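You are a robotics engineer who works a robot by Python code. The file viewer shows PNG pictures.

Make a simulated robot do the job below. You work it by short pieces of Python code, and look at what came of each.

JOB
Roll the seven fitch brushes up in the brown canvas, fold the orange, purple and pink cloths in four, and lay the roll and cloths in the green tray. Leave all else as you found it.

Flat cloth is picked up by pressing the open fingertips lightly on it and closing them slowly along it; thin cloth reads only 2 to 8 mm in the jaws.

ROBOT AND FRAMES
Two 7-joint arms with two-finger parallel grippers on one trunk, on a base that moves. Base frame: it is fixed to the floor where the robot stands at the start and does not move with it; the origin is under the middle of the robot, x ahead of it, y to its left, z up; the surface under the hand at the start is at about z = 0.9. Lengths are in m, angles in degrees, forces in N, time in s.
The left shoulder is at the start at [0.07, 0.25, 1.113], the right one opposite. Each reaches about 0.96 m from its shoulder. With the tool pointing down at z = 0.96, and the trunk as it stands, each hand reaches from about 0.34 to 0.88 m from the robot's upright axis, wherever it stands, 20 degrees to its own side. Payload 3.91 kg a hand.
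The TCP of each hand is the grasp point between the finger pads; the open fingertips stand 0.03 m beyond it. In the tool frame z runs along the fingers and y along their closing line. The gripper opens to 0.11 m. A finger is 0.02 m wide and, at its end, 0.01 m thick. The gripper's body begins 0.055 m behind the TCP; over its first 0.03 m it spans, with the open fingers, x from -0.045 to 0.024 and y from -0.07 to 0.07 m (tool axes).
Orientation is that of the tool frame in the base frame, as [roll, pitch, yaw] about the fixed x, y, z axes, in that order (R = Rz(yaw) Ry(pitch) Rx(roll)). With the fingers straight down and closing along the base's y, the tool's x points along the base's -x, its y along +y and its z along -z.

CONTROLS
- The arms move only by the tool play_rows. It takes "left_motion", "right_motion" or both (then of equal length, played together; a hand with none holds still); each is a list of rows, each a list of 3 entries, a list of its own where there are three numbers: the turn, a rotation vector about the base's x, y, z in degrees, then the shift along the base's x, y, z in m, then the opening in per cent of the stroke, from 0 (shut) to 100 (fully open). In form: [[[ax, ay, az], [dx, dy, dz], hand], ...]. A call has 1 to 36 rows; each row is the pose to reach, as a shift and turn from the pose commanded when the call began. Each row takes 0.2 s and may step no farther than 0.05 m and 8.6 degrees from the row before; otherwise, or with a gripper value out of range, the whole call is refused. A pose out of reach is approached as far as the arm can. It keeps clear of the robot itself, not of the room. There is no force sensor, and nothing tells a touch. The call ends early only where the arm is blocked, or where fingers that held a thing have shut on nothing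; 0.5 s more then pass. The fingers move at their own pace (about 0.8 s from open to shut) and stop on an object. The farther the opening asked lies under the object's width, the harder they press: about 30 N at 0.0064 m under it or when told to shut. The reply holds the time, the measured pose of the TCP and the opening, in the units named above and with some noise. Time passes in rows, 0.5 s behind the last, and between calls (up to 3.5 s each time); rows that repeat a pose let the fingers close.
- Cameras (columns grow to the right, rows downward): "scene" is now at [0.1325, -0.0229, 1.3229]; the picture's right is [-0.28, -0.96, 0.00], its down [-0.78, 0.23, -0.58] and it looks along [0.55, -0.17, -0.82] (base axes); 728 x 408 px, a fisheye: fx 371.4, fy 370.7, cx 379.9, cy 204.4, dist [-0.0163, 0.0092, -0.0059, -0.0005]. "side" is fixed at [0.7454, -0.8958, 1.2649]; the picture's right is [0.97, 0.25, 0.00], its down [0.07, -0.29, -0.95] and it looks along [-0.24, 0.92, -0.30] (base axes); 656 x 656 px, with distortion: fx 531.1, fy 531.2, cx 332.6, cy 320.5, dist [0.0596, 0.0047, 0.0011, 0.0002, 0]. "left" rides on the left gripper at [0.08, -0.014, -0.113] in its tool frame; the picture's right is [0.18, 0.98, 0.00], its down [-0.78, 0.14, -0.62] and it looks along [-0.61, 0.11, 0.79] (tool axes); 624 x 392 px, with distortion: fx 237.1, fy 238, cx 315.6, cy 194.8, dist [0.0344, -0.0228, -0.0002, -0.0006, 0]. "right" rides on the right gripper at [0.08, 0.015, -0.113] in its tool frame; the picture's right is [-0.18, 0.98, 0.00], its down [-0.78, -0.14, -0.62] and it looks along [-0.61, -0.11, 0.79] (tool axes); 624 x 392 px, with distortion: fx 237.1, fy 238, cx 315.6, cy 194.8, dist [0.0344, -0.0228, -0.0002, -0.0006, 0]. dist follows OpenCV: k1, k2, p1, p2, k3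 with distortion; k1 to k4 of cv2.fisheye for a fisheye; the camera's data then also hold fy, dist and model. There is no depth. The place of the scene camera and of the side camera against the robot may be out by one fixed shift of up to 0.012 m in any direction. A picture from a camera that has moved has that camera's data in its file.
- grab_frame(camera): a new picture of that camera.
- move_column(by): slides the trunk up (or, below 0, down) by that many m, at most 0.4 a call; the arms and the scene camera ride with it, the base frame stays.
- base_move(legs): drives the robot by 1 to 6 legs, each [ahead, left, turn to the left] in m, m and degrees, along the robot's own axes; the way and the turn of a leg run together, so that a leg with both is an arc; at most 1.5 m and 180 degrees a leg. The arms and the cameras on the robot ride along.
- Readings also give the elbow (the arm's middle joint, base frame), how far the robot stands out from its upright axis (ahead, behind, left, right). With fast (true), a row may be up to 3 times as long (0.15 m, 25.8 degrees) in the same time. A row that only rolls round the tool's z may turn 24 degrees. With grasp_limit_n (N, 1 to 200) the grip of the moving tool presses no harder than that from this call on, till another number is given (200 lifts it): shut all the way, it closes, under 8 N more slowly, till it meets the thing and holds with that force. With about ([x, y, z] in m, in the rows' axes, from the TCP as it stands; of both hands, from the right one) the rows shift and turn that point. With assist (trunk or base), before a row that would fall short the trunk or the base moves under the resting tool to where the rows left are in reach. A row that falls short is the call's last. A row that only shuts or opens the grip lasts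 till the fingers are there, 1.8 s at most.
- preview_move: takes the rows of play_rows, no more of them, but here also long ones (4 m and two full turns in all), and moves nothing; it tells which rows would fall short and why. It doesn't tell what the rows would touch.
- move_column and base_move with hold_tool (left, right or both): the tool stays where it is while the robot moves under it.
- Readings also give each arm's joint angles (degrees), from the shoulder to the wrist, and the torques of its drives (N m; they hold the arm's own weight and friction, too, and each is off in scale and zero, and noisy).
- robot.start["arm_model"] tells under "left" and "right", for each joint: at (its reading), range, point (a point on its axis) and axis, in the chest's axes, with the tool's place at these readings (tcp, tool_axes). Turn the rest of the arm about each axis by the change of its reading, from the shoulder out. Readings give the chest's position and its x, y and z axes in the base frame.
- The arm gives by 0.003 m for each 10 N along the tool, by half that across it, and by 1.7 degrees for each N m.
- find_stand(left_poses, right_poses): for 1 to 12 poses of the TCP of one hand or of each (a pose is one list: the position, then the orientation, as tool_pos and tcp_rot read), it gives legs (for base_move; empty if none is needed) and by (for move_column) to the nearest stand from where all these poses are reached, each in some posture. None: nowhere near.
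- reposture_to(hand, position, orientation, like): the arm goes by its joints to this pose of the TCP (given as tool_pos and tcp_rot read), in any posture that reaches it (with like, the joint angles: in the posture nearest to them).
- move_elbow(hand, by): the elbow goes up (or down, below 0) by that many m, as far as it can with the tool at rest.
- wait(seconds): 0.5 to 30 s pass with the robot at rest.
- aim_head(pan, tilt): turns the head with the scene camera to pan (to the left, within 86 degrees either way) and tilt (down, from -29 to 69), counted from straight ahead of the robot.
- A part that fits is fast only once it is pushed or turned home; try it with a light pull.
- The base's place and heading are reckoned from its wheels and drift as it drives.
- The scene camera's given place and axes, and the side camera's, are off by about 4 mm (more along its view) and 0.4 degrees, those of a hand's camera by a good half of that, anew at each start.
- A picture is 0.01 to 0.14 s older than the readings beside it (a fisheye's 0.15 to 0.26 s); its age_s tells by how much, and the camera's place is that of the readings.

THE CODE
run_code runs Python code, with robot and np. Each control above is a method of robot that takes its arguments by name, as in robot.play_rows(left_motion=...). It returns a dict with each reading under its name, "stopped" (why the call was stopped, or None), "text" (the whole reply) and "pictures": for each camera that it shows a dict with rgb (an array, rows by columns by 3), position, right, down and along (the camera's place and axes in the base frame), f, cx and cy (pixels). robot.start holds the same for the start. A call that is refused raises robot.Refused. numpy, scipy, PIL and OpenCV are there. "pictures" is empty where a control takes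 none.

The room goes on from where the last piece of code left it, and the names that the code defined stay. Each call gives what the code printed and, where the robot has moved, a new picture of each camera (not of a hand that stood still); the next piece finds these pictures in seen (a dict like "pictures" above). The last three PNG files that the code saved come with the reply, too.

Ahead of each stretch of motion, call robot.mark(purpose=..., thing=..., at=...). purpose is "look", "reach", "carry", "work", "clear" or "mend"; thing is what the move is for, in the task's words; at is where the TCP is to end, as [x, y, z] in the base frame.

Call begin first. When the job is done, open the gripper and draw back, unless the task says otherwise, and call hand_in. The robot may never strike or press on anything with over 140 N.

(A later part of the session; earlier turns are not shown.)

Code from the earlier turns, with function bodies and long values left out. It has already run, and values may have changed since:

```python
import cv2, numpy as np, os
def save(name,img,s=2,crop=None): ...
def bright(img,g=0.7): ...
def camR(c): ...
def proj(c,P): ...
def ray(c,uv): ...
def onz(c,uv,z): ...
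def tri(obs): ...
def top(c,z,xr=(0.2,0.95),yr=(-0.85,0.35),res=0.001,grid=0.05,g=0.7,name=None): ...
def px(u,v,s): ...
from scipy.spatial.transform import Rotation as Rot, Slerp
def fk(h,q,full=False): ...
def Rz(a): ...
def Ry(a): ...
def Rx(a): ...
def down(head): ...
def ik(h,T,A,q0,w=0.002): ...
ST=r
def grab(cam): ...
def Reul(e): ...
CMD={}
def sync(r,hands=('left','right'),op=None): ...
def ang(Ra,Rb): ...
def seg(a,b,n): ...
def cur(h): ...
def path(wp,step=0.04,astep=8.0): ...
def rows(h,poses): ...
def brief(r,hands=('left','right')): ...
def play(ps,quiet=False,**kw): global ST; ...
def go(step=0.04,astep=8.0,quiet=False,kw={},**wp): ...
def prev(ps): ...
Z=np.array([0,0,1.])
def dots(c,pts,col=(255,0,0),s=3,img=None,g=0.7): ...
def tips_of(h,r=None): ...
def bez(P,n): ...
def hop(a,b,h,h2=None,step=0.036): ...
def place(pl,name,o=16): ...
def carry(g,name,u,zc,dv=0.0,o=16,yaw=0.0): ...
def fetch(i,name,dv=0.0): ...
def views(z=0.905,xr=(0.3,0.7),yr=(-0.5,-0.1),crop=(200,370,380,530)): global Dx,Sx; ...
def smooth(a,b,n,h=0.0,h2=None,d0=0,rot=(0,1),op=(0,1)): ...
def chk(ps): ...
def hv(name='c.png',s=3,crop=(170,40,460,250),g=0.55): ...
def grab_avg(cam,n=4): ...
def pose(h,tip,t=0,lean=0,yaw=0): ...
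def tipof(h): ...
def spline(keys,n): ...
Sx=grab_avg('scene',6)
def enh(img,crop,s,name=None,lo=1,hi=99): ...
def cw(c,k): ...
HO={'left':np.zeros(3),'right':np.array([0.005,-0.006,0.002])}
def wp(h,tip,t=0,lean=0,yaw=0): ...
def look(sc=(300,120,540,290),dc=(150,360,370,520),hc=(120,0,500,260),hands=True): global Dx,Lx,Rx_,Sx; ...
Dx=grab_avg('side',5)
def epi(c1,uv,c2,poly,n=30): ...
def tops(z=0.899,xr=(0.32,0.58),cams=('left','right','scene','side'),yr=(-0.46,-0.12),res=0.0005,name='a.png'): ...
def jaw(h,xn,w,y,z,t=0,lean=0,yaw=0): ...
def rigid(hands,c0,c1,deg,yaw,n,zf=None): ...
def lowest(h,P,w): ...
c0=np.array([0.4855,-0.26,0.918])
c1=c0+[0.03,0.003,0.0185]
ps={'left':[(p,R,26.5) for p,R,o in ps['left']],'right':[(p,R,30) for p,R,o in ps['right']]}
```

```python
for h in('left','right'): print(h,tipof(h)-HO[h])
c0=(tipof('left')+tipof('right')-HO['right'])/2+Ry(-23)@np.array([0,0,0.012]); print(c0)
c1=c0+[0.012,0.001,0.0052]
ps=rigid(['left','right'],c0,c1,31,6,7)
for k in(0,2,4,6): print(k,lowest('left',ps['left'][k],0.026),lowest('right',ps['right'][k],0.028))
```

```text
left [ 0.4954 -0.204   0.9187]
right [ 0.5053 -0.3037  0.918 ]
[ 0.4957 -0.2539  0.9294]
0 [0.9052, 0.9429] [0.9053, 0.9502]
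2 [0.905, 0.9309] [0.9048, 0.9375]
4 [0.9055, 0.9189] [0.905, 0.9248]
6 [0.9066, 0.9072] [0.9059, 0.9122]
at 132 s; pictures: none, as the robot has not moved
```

```python
c1=c0+[0.012,0.001,0.0025]
ps=rigid(['left','right'],c0,c1,30,6,7,zf=lambda s:(3.2*s*s-2.2*s))
for k in(0,2,4,6): print(k,lowest('left',ps['left'][k],0.026),lowest('right',ps['right'][k],0.028))
ps={'left':[(p,R,16) for p,R,o in ps['left']],'right':[(p,R,19) for p,R,o in ps['right']]}
robot.mark(purpose="work",thing="roll the brushes up in the brown canvas",at=ps['right'][-1][0].tolist())
try: play(ps,grasp_limit_n=8)
except RuntimeError as e: print(e)
look(hc=(170,0,470,240),dc=(190,370,350,510))
```

```text
0 [0.9038, 0.9418] [0.9039, 0.949]
2 [0.902, 0.9285] [0.9018, 0.9351]
4 [0.902, 0.9164] [0.9016, 0.9224]
6 [0.9039, 0.906] [0.9032, 0.9111]
left [ 0.4899 -0.1912  0.9407] [-124.1, -16.6, -106.9] open 0.0212 err [ 0.0002 -0.0006 -0.0004] aerr 0.3 q [83.8, 52.5, -96.0, 133.3, -153.0, 52.5, -0.7] tq [18.86, 1.12, 7.51, 1.75, -0.75, -0.35, -0.03]
right [ 0.506  -0.3208  0.9431] [125.7, -11.6, 112.6] open 0.0229 err [-0.0004 -0.     -0.0004] aerr 0.5 q [104.8, 29.9, -116.1, 128.8, -152.9, 62.2, 23.3] tq [17.81, 0.31, 8.53, 0.19, -0.6, -0.13, -0.09]
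at 134 s; pictures: scene, right, left, side, a.png, b.png, c.png
```

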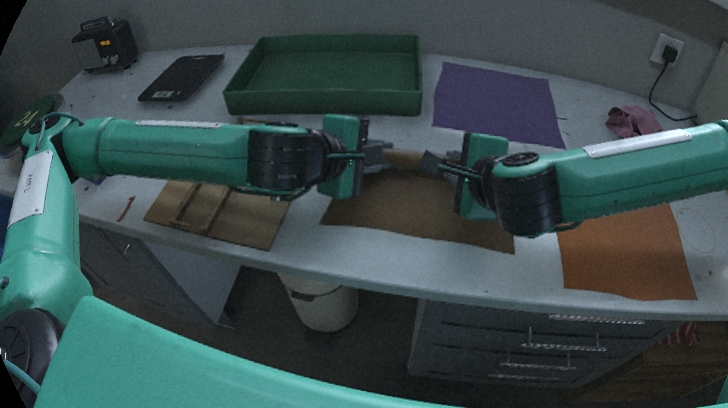

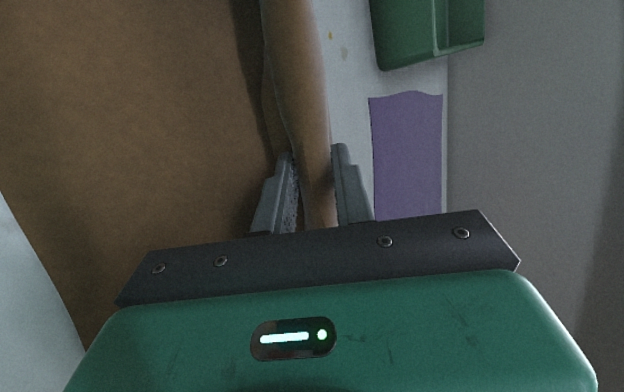

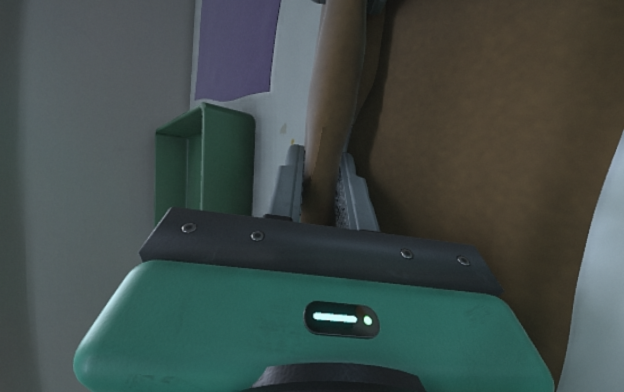

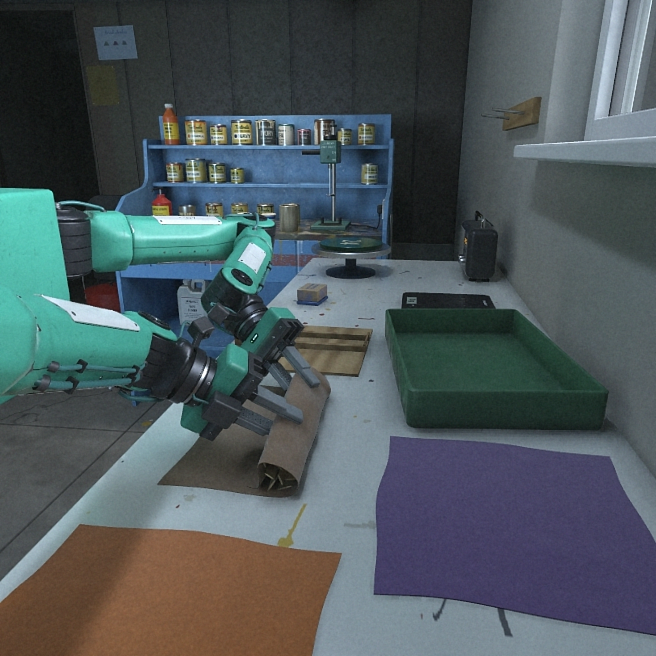

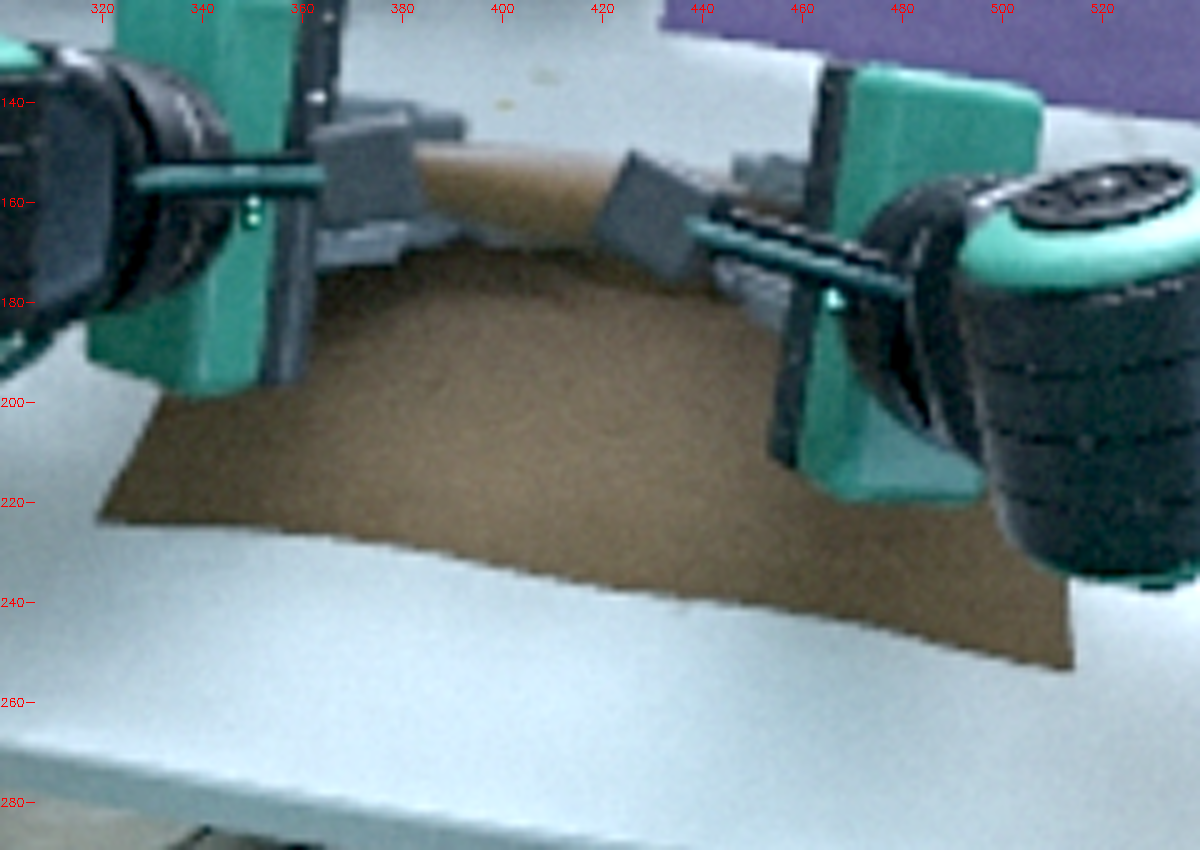

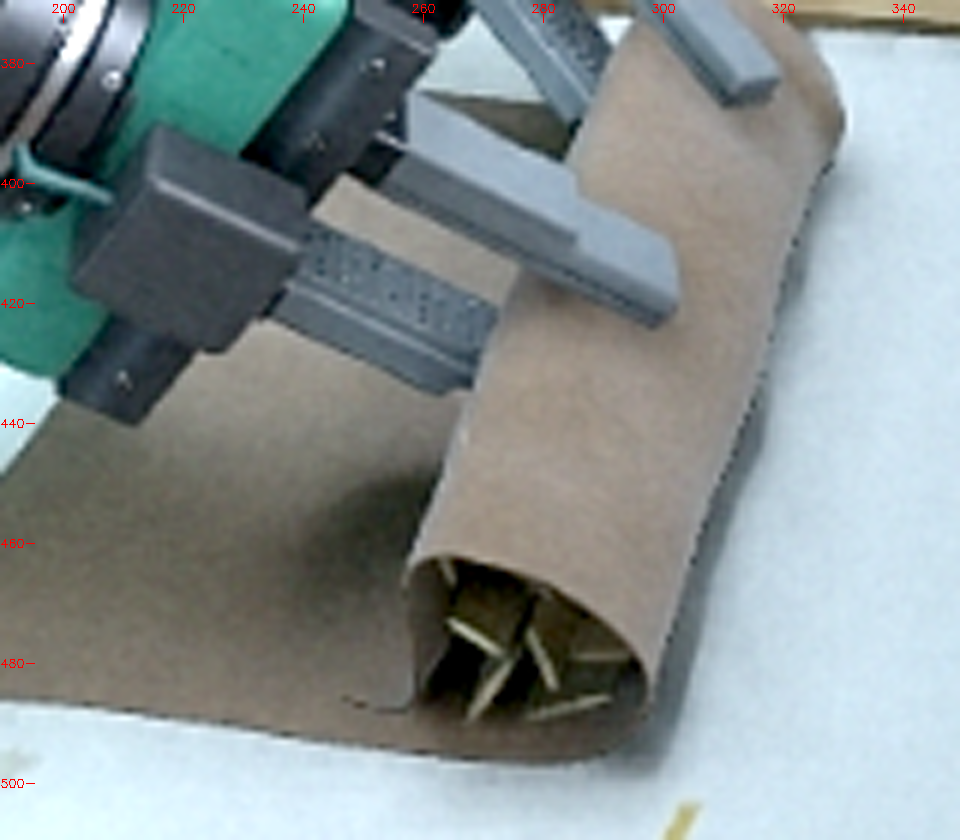

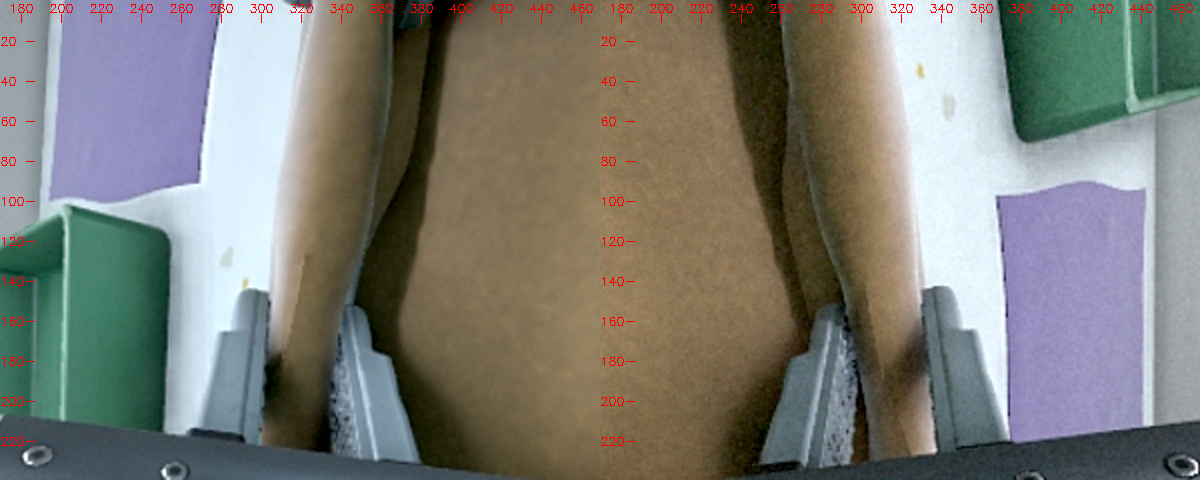

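```python
s,d=cw(Sx,'scene'),cw(Dx,'side')
def ony(c,uv,y):
    r=ray(c,uv); return c['position']+r*(y-c['position'][1])/r[1]
print('tail corners',onz(s,(319.3,223.5),0.899),onz(s,(514,253.5),0.899),onz(d,(158,484),0.899))
print('base edge',onz(d,(280,496.5),0.899),onz(d,(240,492),0.899))
for uv in [(257,467),(262,462),(280,466),(298,483),(258,488),(246,485)]: print(uv,ony(d,uv,-0.418))
print('rear',[onz(d,uv,0.912) for uv in[(299,484),(312,440),(320,412),(330,392)]])
for h in('left','right'):
    p,R,_=cur(h); w=ST[h+'_opening']; c=R[:,1]*np.sign(R[0,1]); print(h,'near tip',tipof(h)-HO[h]-c*w/2,'far tip',tipof(h)-HO[h]+c*w/2)
```

```text
tail corners [ 0.3639 -0.1414  0.899 ] [ 0.3942 -0.4235  0.899 ] [ 0.3976 -0.4281  0.899 ]
base edge [ 0.5418 -0.4172  0.899 ] [ 0.4953 -0.4203  0.899 ]
(257, 467) [ 0.5162 -0.418   0.9327]
(262, 462) [ 0.5223 -0.418   0.9398]
(280, 466) [ 0.5431 -0.418   0.9381]
(298, 483) [ 0.5634 -0.418   0.9202]
(258, 488) [ 0.5163 -0.418   0.9061]
(246, 485) [ 0.502  -0.418   0.9076]
rear [array([ 0.5611, -0.408 ,  0.912 ]), array([ 0.5483, -0.3137,  0.912 ]), array([ 0.5374, -0.2367,  0.912 ]), array([ 0.5344, -0.1688,  0.912 ])]
left near tip [ 0.5056 -0.2032  0.9166] far tip [ 0.5184 -0.2019  0.9335]
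right near tip [ 0.5155 -0.3031  0.9152] far tip [ 0.5293 -0.3012  0.9333]
at 134 s; pictures: none, as the robot has not moved
```

```python
def jaws(K,h,n,yaw):
    # rows: xn,w,y,z,t,lean
    return [jaw(h,k[0],k[1],k[2],k[3],k[4],k[5],yaw) for k in spline(K,n)]
def nearstate(h,t,lean):
    p,R,_=cur(h); w=ST[h+'_opening']; c=R[:,1]*np.sign(R[0,1]); q=tipof(h)-HO[h]-c*w/2
    return [q[0],w,q[1],q[2],t,lean]
def swing(h,t,lean,y1,lean1,xc):
    s0=nearstate(h,t,lean); x0,w0,y0,z0=s0[:4]
    return [s0,[x0-0.009,w0+0.025,y0,z0-0.001,t-2,lean],[xc-0.033,0.070,y0+(y1-y0)*0.3,z0+0.002,34,lean+(lean1-lean)*0.3],
            [xc-0.039,0.085,y0+(y1-y0)*0.8,0.923,8,lean+(lean1-lean)*0.7],[xc-0.043,0.085,y1,0.932,-18,lean1]]
ps={'left':jaws(swing('left',53,28,-0.217,21,0.5145),'left',14,6),'right':jaws(swing('right',53,20,-0.338,21,0.528),'right',14,6)}
for k in range(0,14,2): print(k,lowest('left',ps['left'][k],ps['left'][k][2]*0.0011),lowest('right',ps['right'][k],ps['right'][k][2]*0.0011))
print(lowest('left',ps['left'][-1],0.085))
chk(ps); prev(ps)
robot.mark(purpose="reach",thing="roll of brown canvas",at=ps['right'][-1][0].tolist())
play(ps)
look(hc=(170,0,470,240),dc=(190,370,350,510))
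```

```text
0 [0.9052, 0.908] [0.9045, 0.9122]
2 [0.9049, 0.9152] [0.9042, 0.9194]
4 [0.9061, 0.9293] [0.9054, 0.9333]
6 [0.9094, 0.9519] [0.9087, 0.9551]
8 [0.9136, 0.9731] [0.9135, 0.9758]
10 [0.9193, 0.9864] [0.9198, 0.9891]
12 [0.9079, 0.9762] [0.9081, 0.977]
[0.8992, 0.9632]
left 14 max step 0.006 max turn 7.9
right 14 max step 0.008 max turn 7.9
every row is in reach
left [ 0.5202 -0.2009  0.9449] [160.8, -19.9, -77.1] open 0.0843 err [ 0.001   0.0003 -0.0006] aerr 0.1 q [93.0, 35.6, -93.7, 94.1, -61.8, 78.8, -30.6] tq [24.79, 0.53, 8.92, -0.05, 0.46, -0.02, -0.05]
right [ 0.5409 -0.3499  0.9466] [-161.0, -20.0, 89.1] open 0.084 err [ 0.001  -0.0003 -0.0009] aerr 0.3 q [103.2, 28.7, -108.2, 90.8, -51.3, 70.4, -35.6] tq [22.35, -1.06, 9.87, -1.61, 0.54, -0.19, -0.01]
at 138 s; pictures: scene, right, left, side, a.png, b.png, c.png
```

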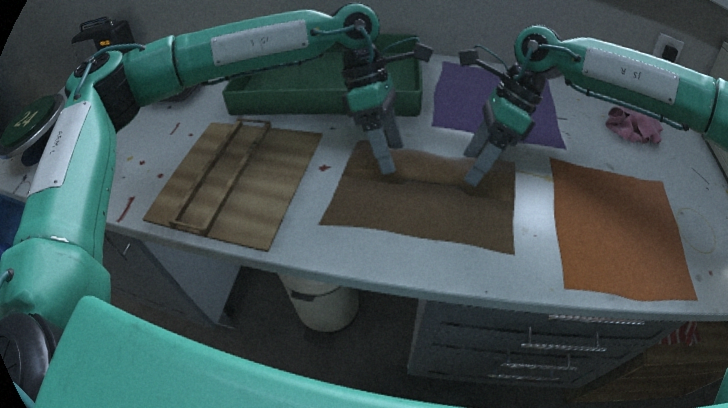

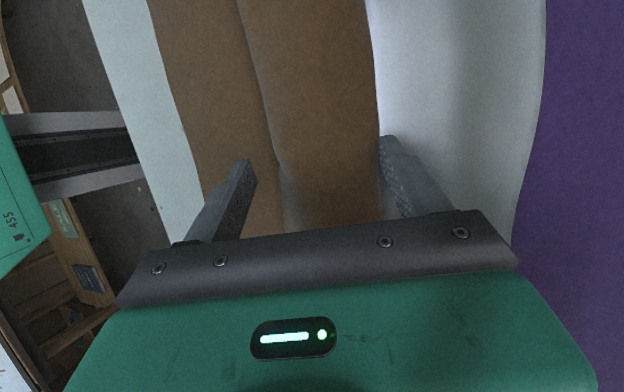

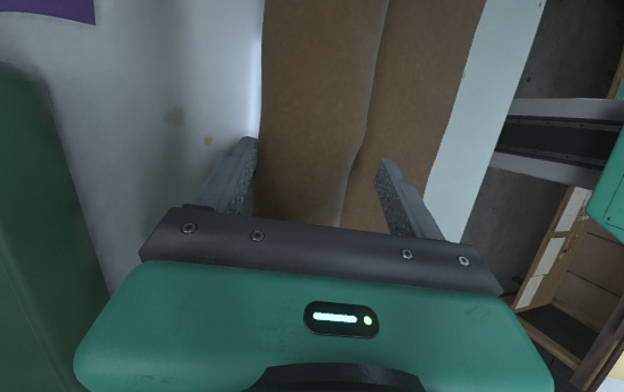

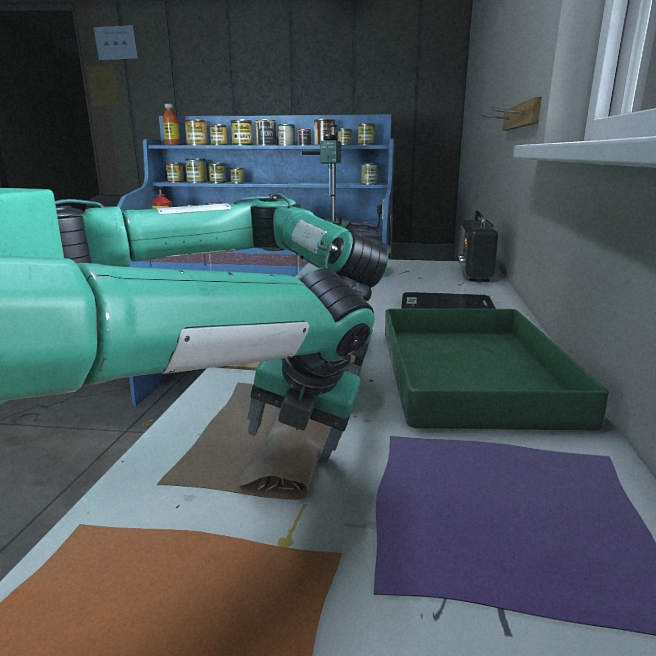

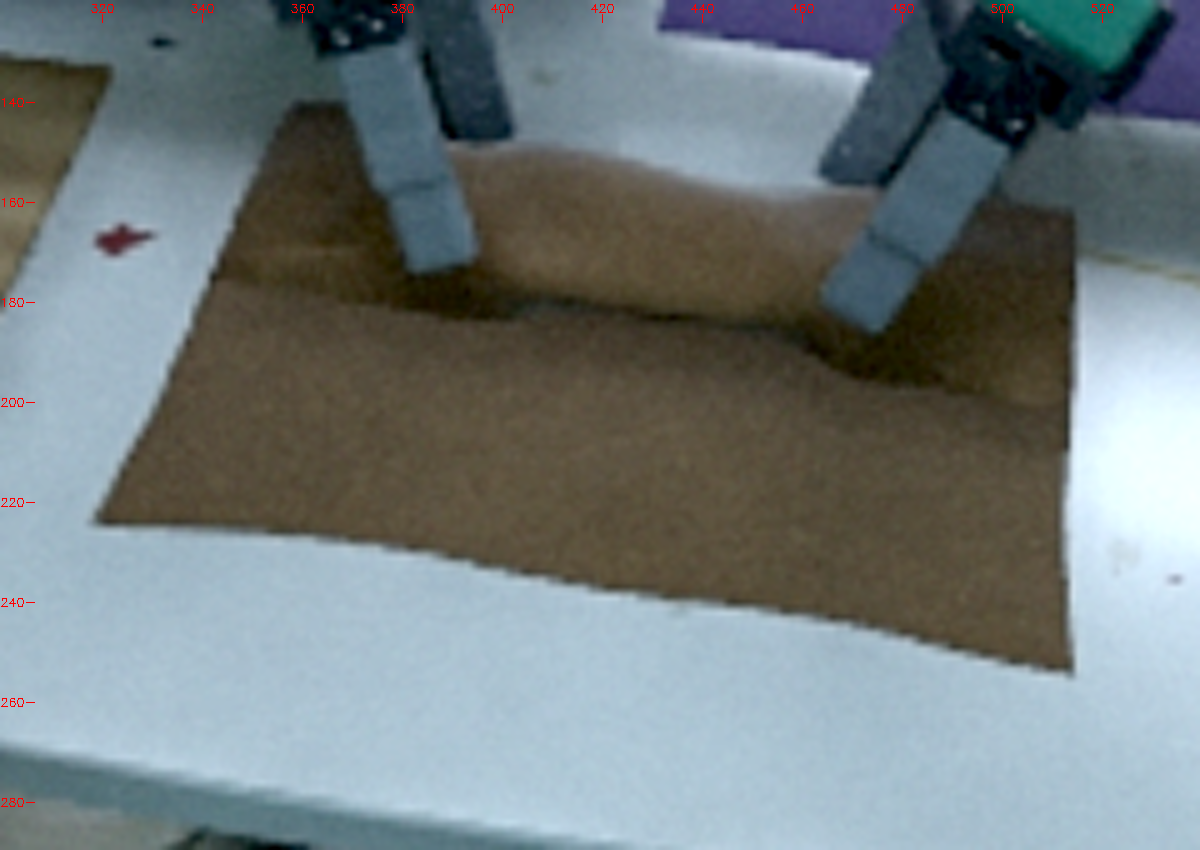

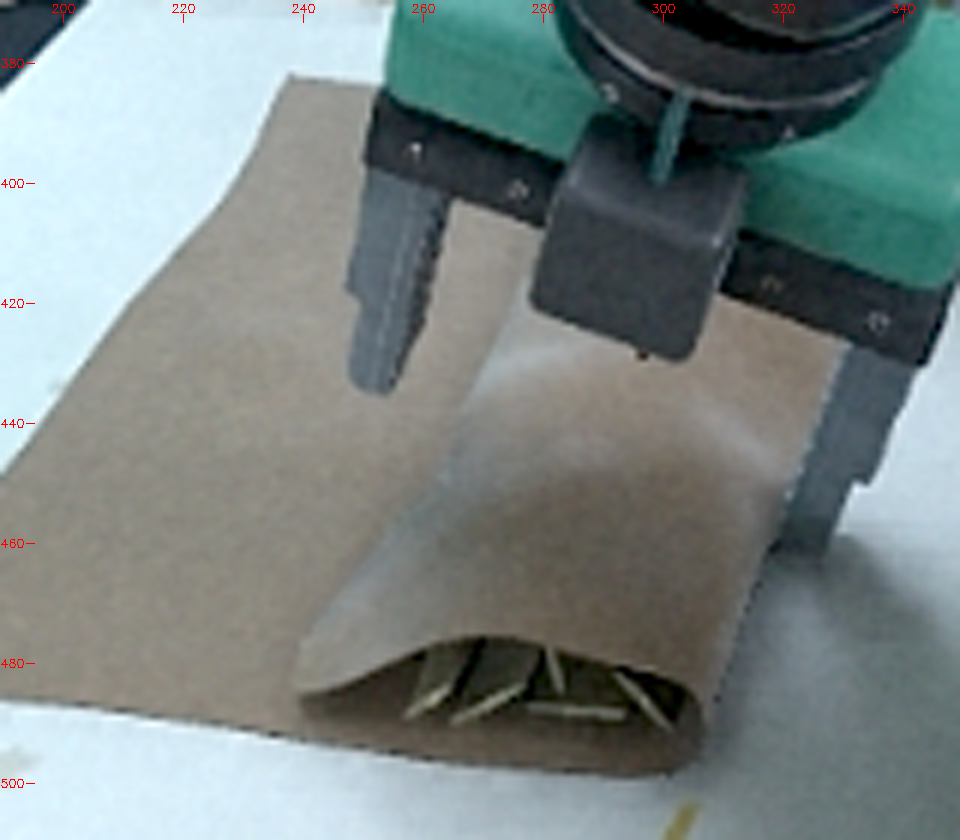

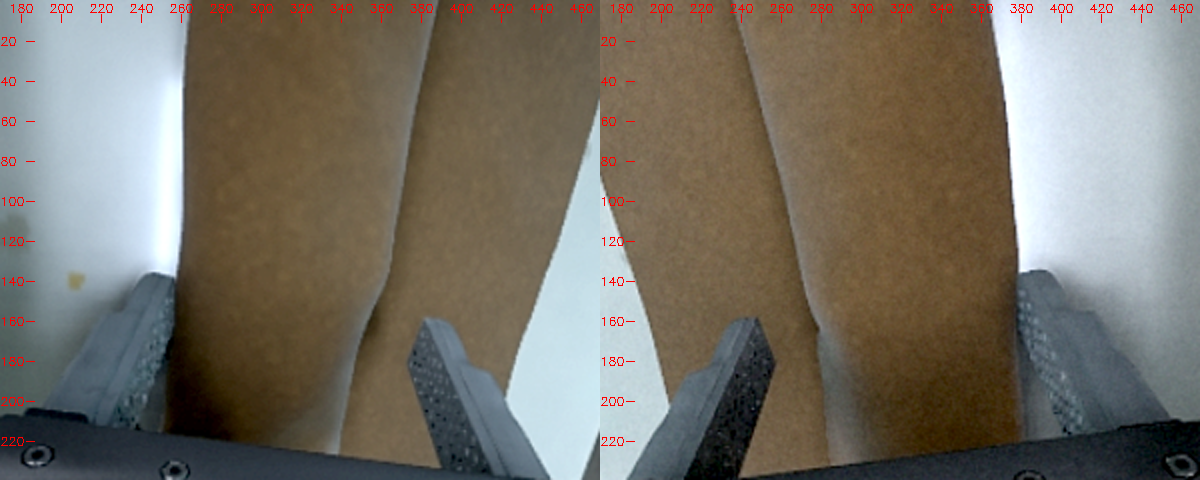

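```python
tops(z=0.903,xr=(0.35,0.61))
```

```text
at 138 s; pictures: a.png
```

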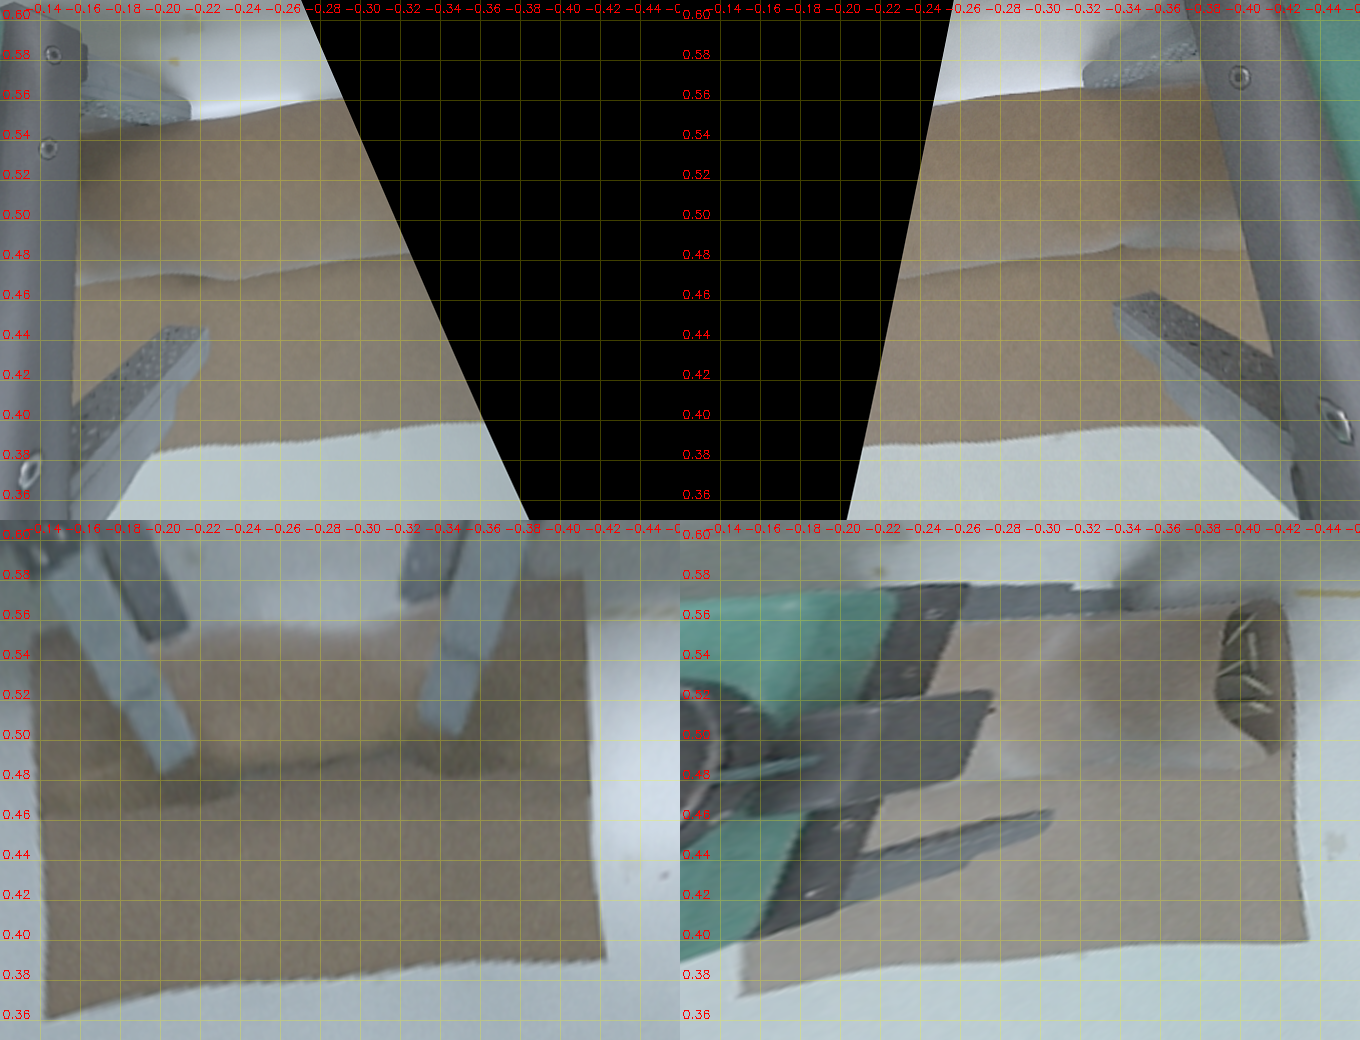

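```python
KL=[nearstate('left',-18,21),[0.464,0.092,-0.219,0.9055,0,21]]; KR=[nearstate('right',-18,21),[0.479,0.092,-0.336,0.9055,0,21]]
robot.mark(purpose="work",thing="roll the brushes up in the brown canvas",at=jaw('right',0.516,0.037,-0.332,0.9055,0,21,6)[0].tolist())
play({'left':jaws(KL,'left',3,6),'right':jaws(KR,'right',3,6)},quiet=True,grasp_limit_n=9)
KL=[KL[1],[0.504,0.034,-0.215,0.9055,0,21]]; KR=[KR[1],[0.5155,0.037,-0.332,0.9055,0,21]]
ps={'left':jaws(KL,'left',8,6),'right':jaws(KR,'right',8,6)}
try: play(ps,grasp_limit_n=9)
except RuntimeError as e: print(e)
look(hc=(170,0,470,240),dc=(190,370,350,510))
```

```text
left [ 0.5199 -0.2023  0.9337] [179.9, -21.1, -83.9] open 0.0598 err [0.0001 0.0002 0.0002] aerr 0.2 q [94.8, 39.3, -96.3, 105.0, -78.2, 66.7, -26.1] tq [24.04, -0.44, 8.57, 0.66, 0.13, -0.32, 0.06]
right [ 0.5397 -0.3464  0.9356] [-179.9, -21.0, 95.9] open 0.0621 err [-0.0003  0.0004  0.0001] aerr 0.1 q [107.3, 31.0, -112.4, 101.8, -67.6, 55.5, -28.9] tq [21.08, -0.71, 10.26, -1.38, 0.33, -0.35, -0.07]
at 144 s; pictures: scene, right, left, side, a.png, b.png, c.png
```

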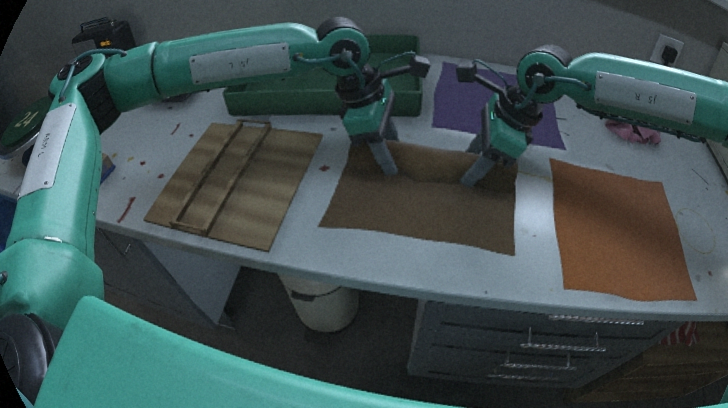

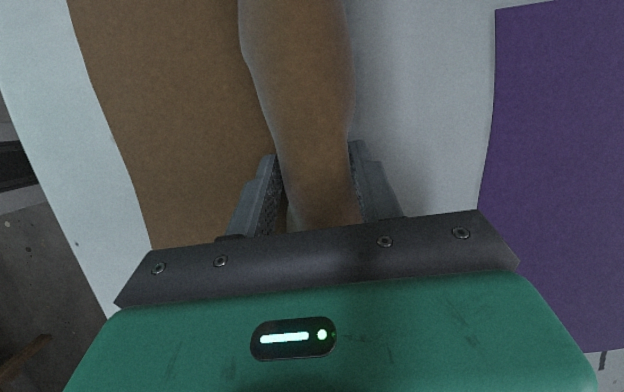

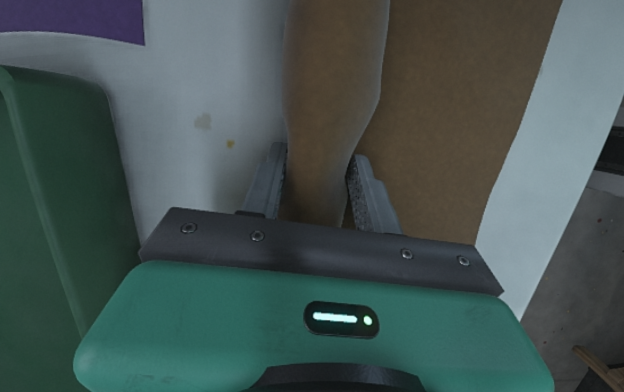

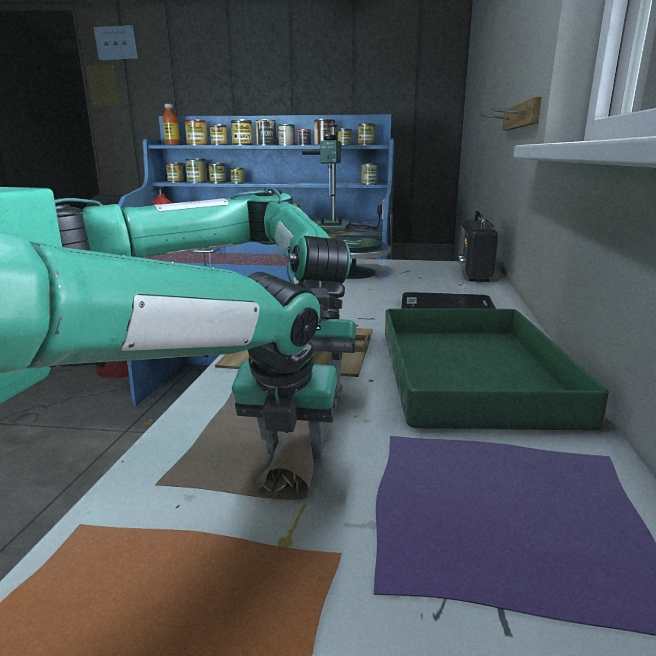

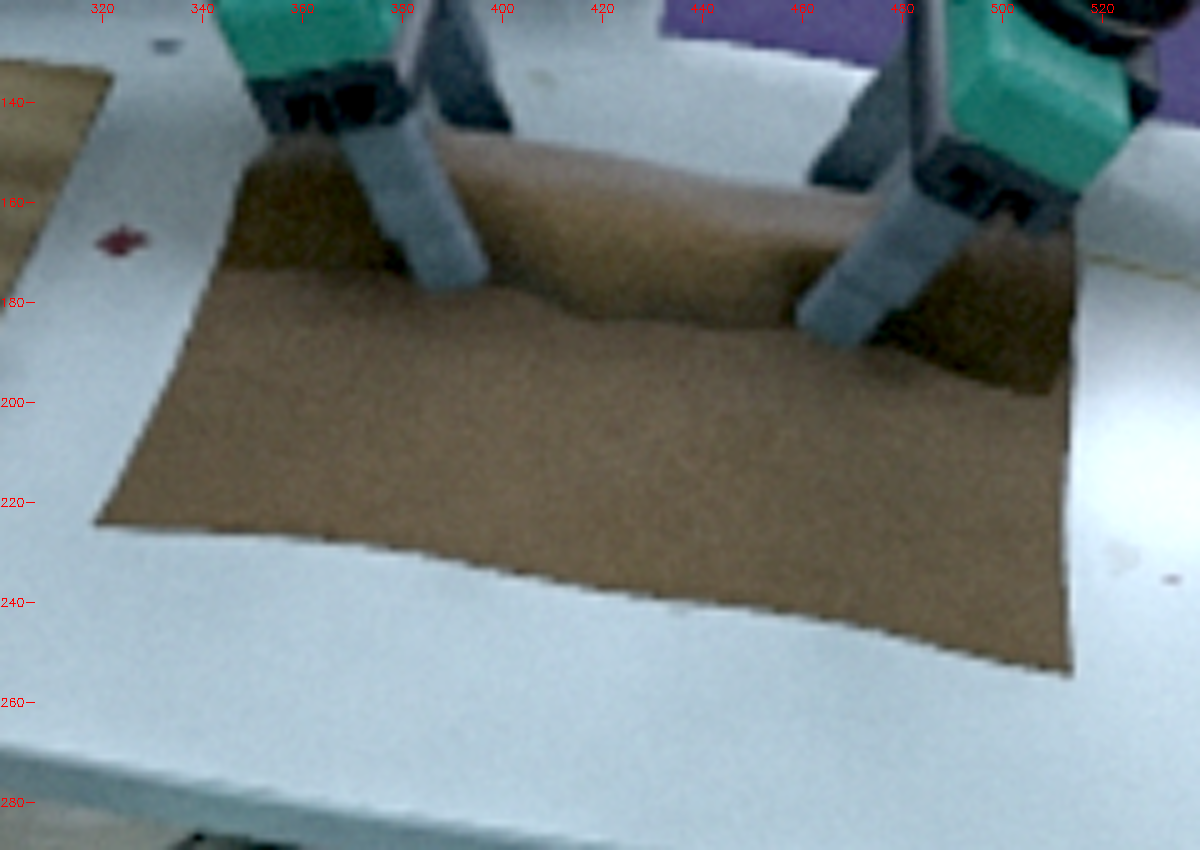

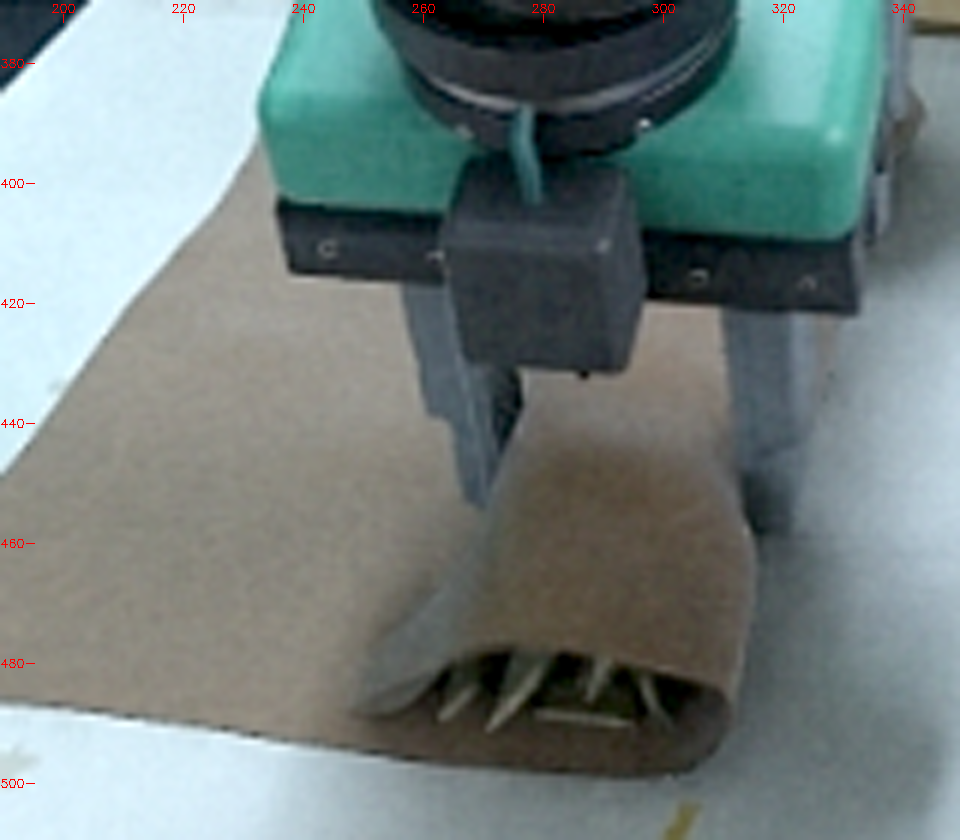

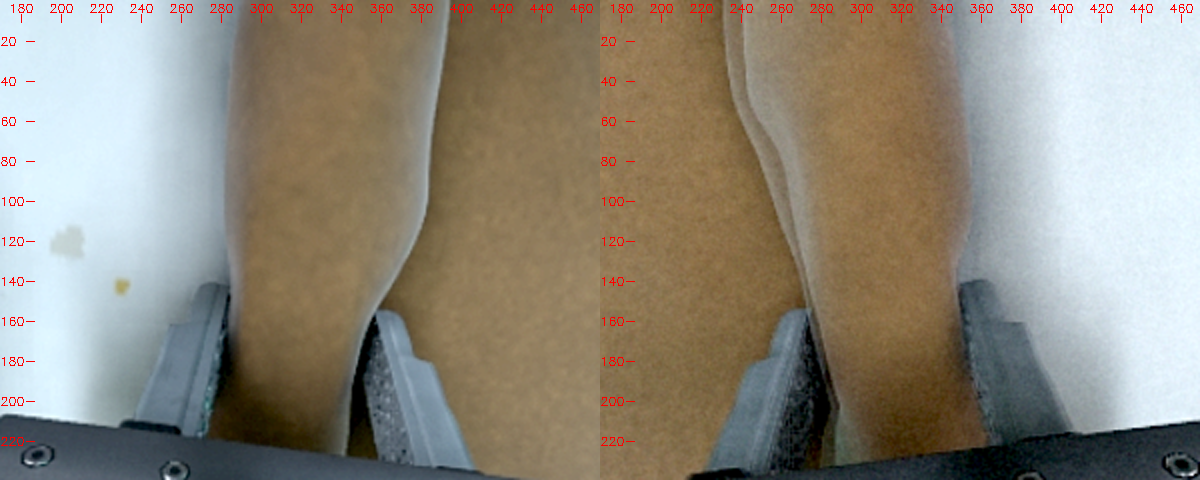

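```python
ST=robot.wait(seconds=0.5); brief(ST)
look(hc=(170,0,470,240),dc=(190,370,350,510))
```

```text
left [ 0.5201 -0.2021  0.9342] [179.9, -21.1, -83.8] open 0.0355 err [0.0003 0.0004 0.0007] aerr 0.2 q [94.8, 39.3, -96.2, 104.9, -78.2, 66.7, -26.0] tq [21.59, 0.06, 7.51, 0.31, 0.12, -0.06, -0.05]
right [ 0.5398 -0.3471  0.9362] [-179.8, -21.0, 95.9] open 0.0357 err [-0.0002 -0.0003  0.0007] aerr 0.2 q [107.2, 31.1, -112.3, 101.8, -67.5, 55.6, -29.0] tq [21.44, -0.29, 9.5, -1.67, 0.26, -0.37, -0.04]
at 146 s; pictures: scene, right, left, side, a.png, b.png, c.png
```

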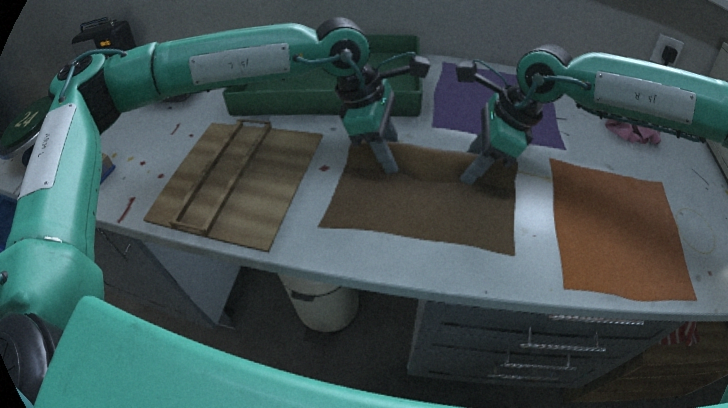

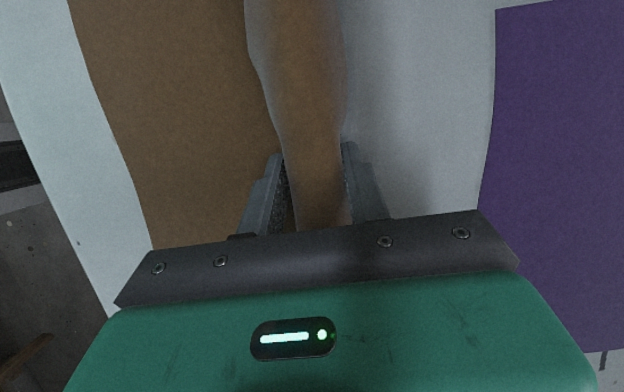

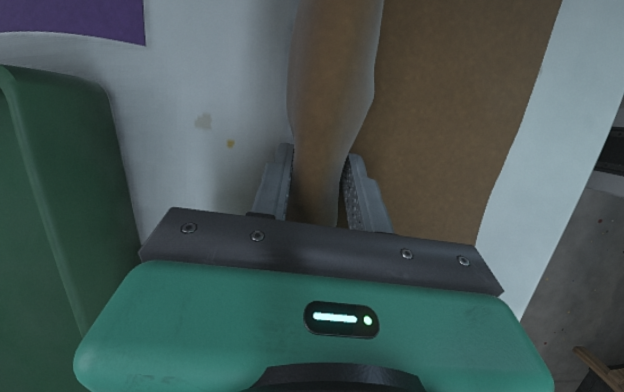

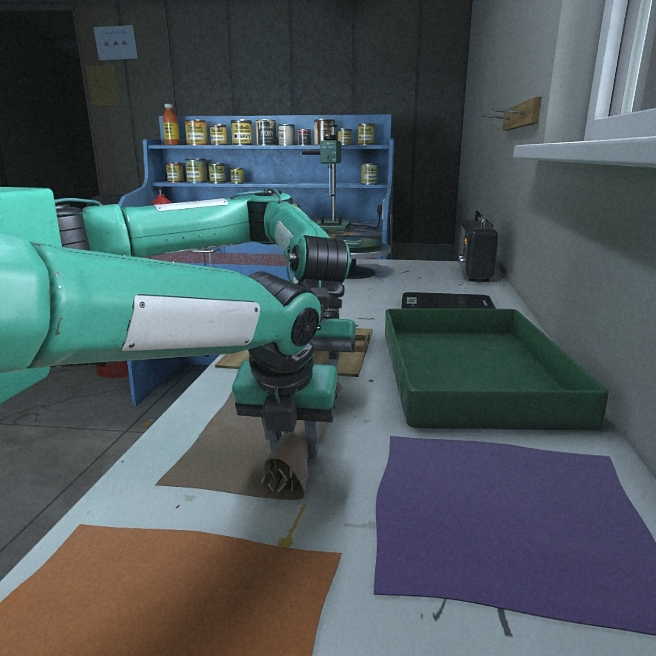

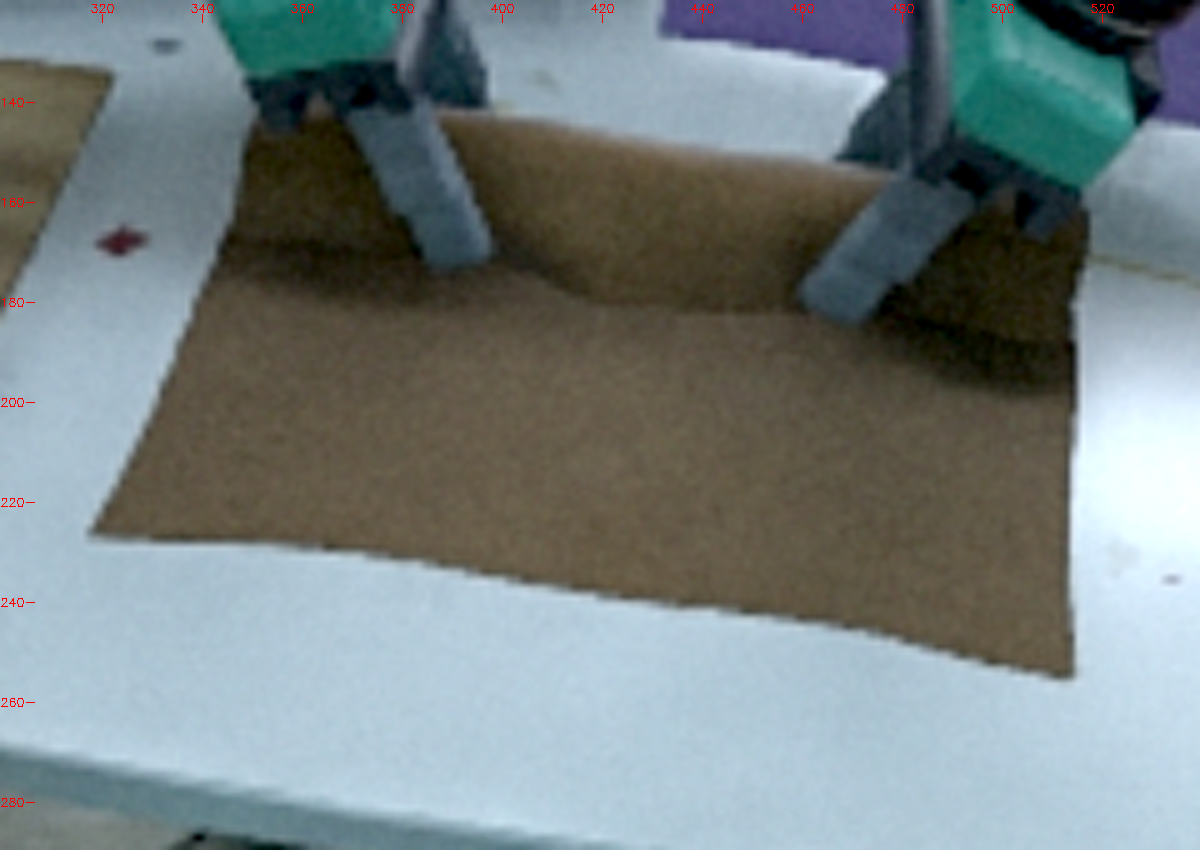

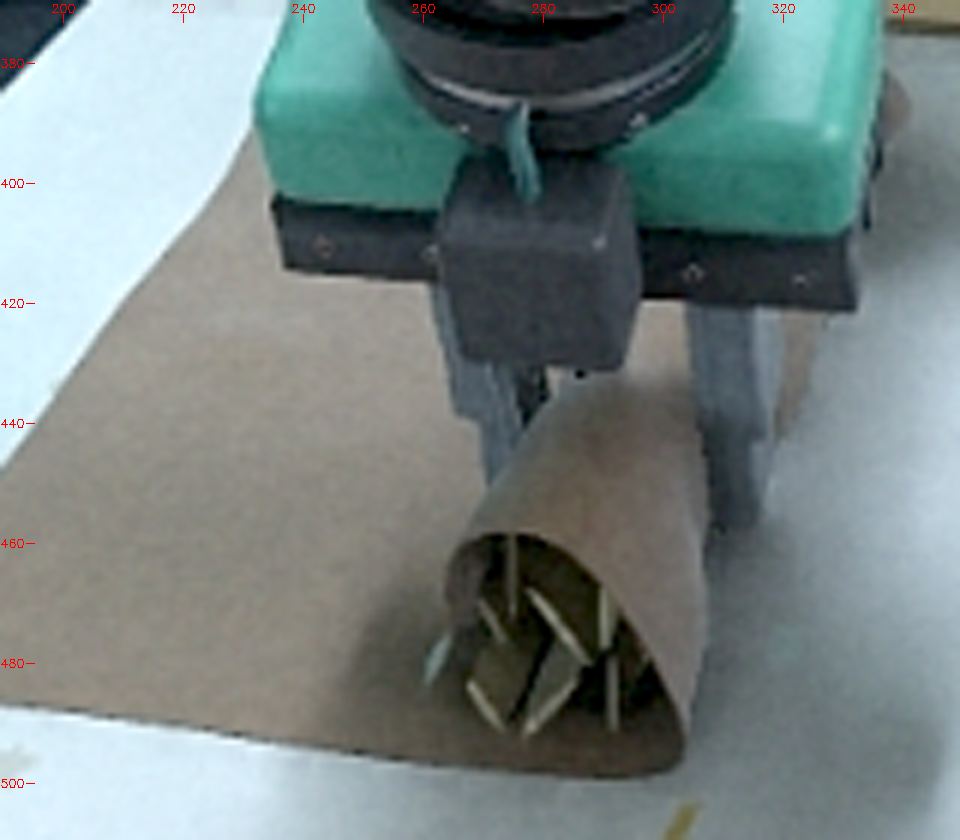

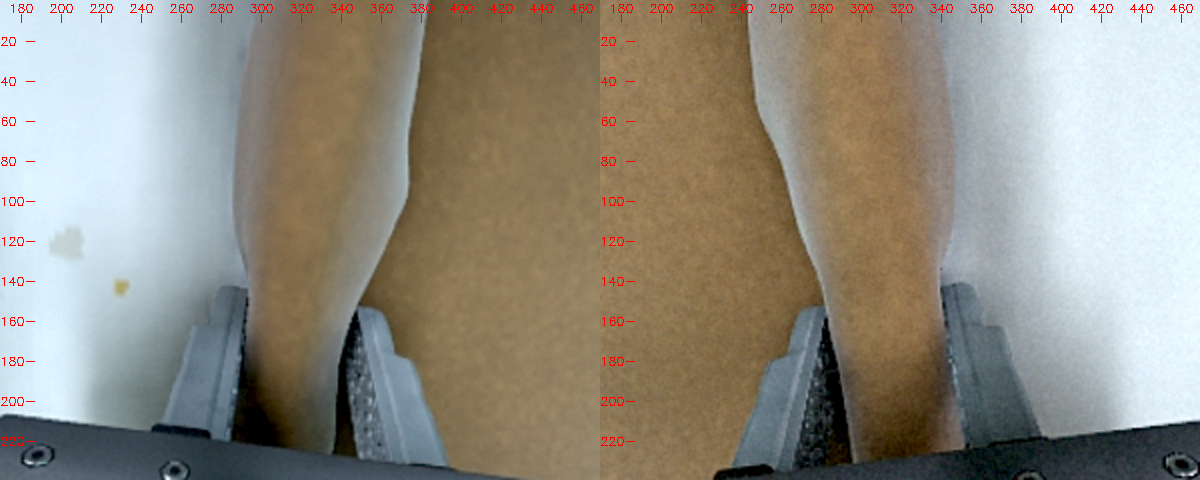

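```python
def stroke(hands,deg,dx,n,ws,os_,zmin=0.9015,yaw=6,depth=0.012):
    c0=np.mean([tipof(h)-HO[h]-depth*CMD[h]['R'][:,2] for h in hands],0)
    ps=rigid(hands,c0,c0+Rz(yaw)@np.array([dx,0,0]),deg,yaw,n)
    for k in range(n):
        lo=[]
        for h in hands:
            w=ST[h+'_opening']+(ws[h]-ST[h+'_opening'])*min(1,(k+1)/n*1.5)
            f,b=lowest(h,ps[h][k],w); lo+=[f,b-0.003]
        dz=zmin-min(lo)
        for h in hands: p,R,o=ps[h][k]; ps[h][k]=(p+Z*dz,R,os_[h])
    return ps
ps=stroke(['left','right'],55,-0.004,11,{'left':0.024,'right':0.024},{'left':15,'right':15})
for k in range(0,11,2): print(k,lowest('left',ps['left'][k],0.028),lowest('right',ps['right'][k],0.028))
chk(ps); prev(ps)
robot.mark(purpose="work",thing="roll the brushes up in the brown canvas",at=ps['right'][-1][0].tolist())
try: play(ps,grasp_limit_n=6)
except RuntimeError as e: print(e)
look(hc=(170,0,470,240),dc=(190,370,350,510))
```

```text
0 [0.9018, 0.9687] [0.9018, 0.9687]
2 [0.9018, 0.9605] [0.902, 0.9607]
4 [0.9014, 0.9478] [0.9017, 0.9481]
6 [0.9005, 0.9333] [0.9009, 0.9337]
8 [0.9001, 0.9182] [0.9006, 0.9187]
10 [0.9016, 0.9045] [0.9022, 0.9051]
left 11 max step 0.003 max turn 5.0
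right 11 max step 0.003 max turn 5.0
every row is in reach
left [ 0.5023 -0.2041  0.94  ] [-123.1, -12.1, -101.4] open 0.019 err [0.     0.0003 0.0006] aerr 0.3 q [88.4, 45.8, -101.4, 132.2, -157.5, 62.4, 6.8] tq [19.97, 0.98, 7.74, 2.22, -0.79, -0.19, 0.03]
right [ 0.522  -0.3486  0.9426] [123.2, -11.8, 113.3] open 0.0195 err [-0.0002  0.      0.0007] aerr 0.2 q [104.6, 34.9, -118.1, 129.2, -157.9, 58.9, 22.6] tq [18.35, -0.64, 9.23, 0.27, -0.61, 0.06, 0.01]
at 149 s; pictures: scene, right, left, side, a.png, b.png, c.png
```

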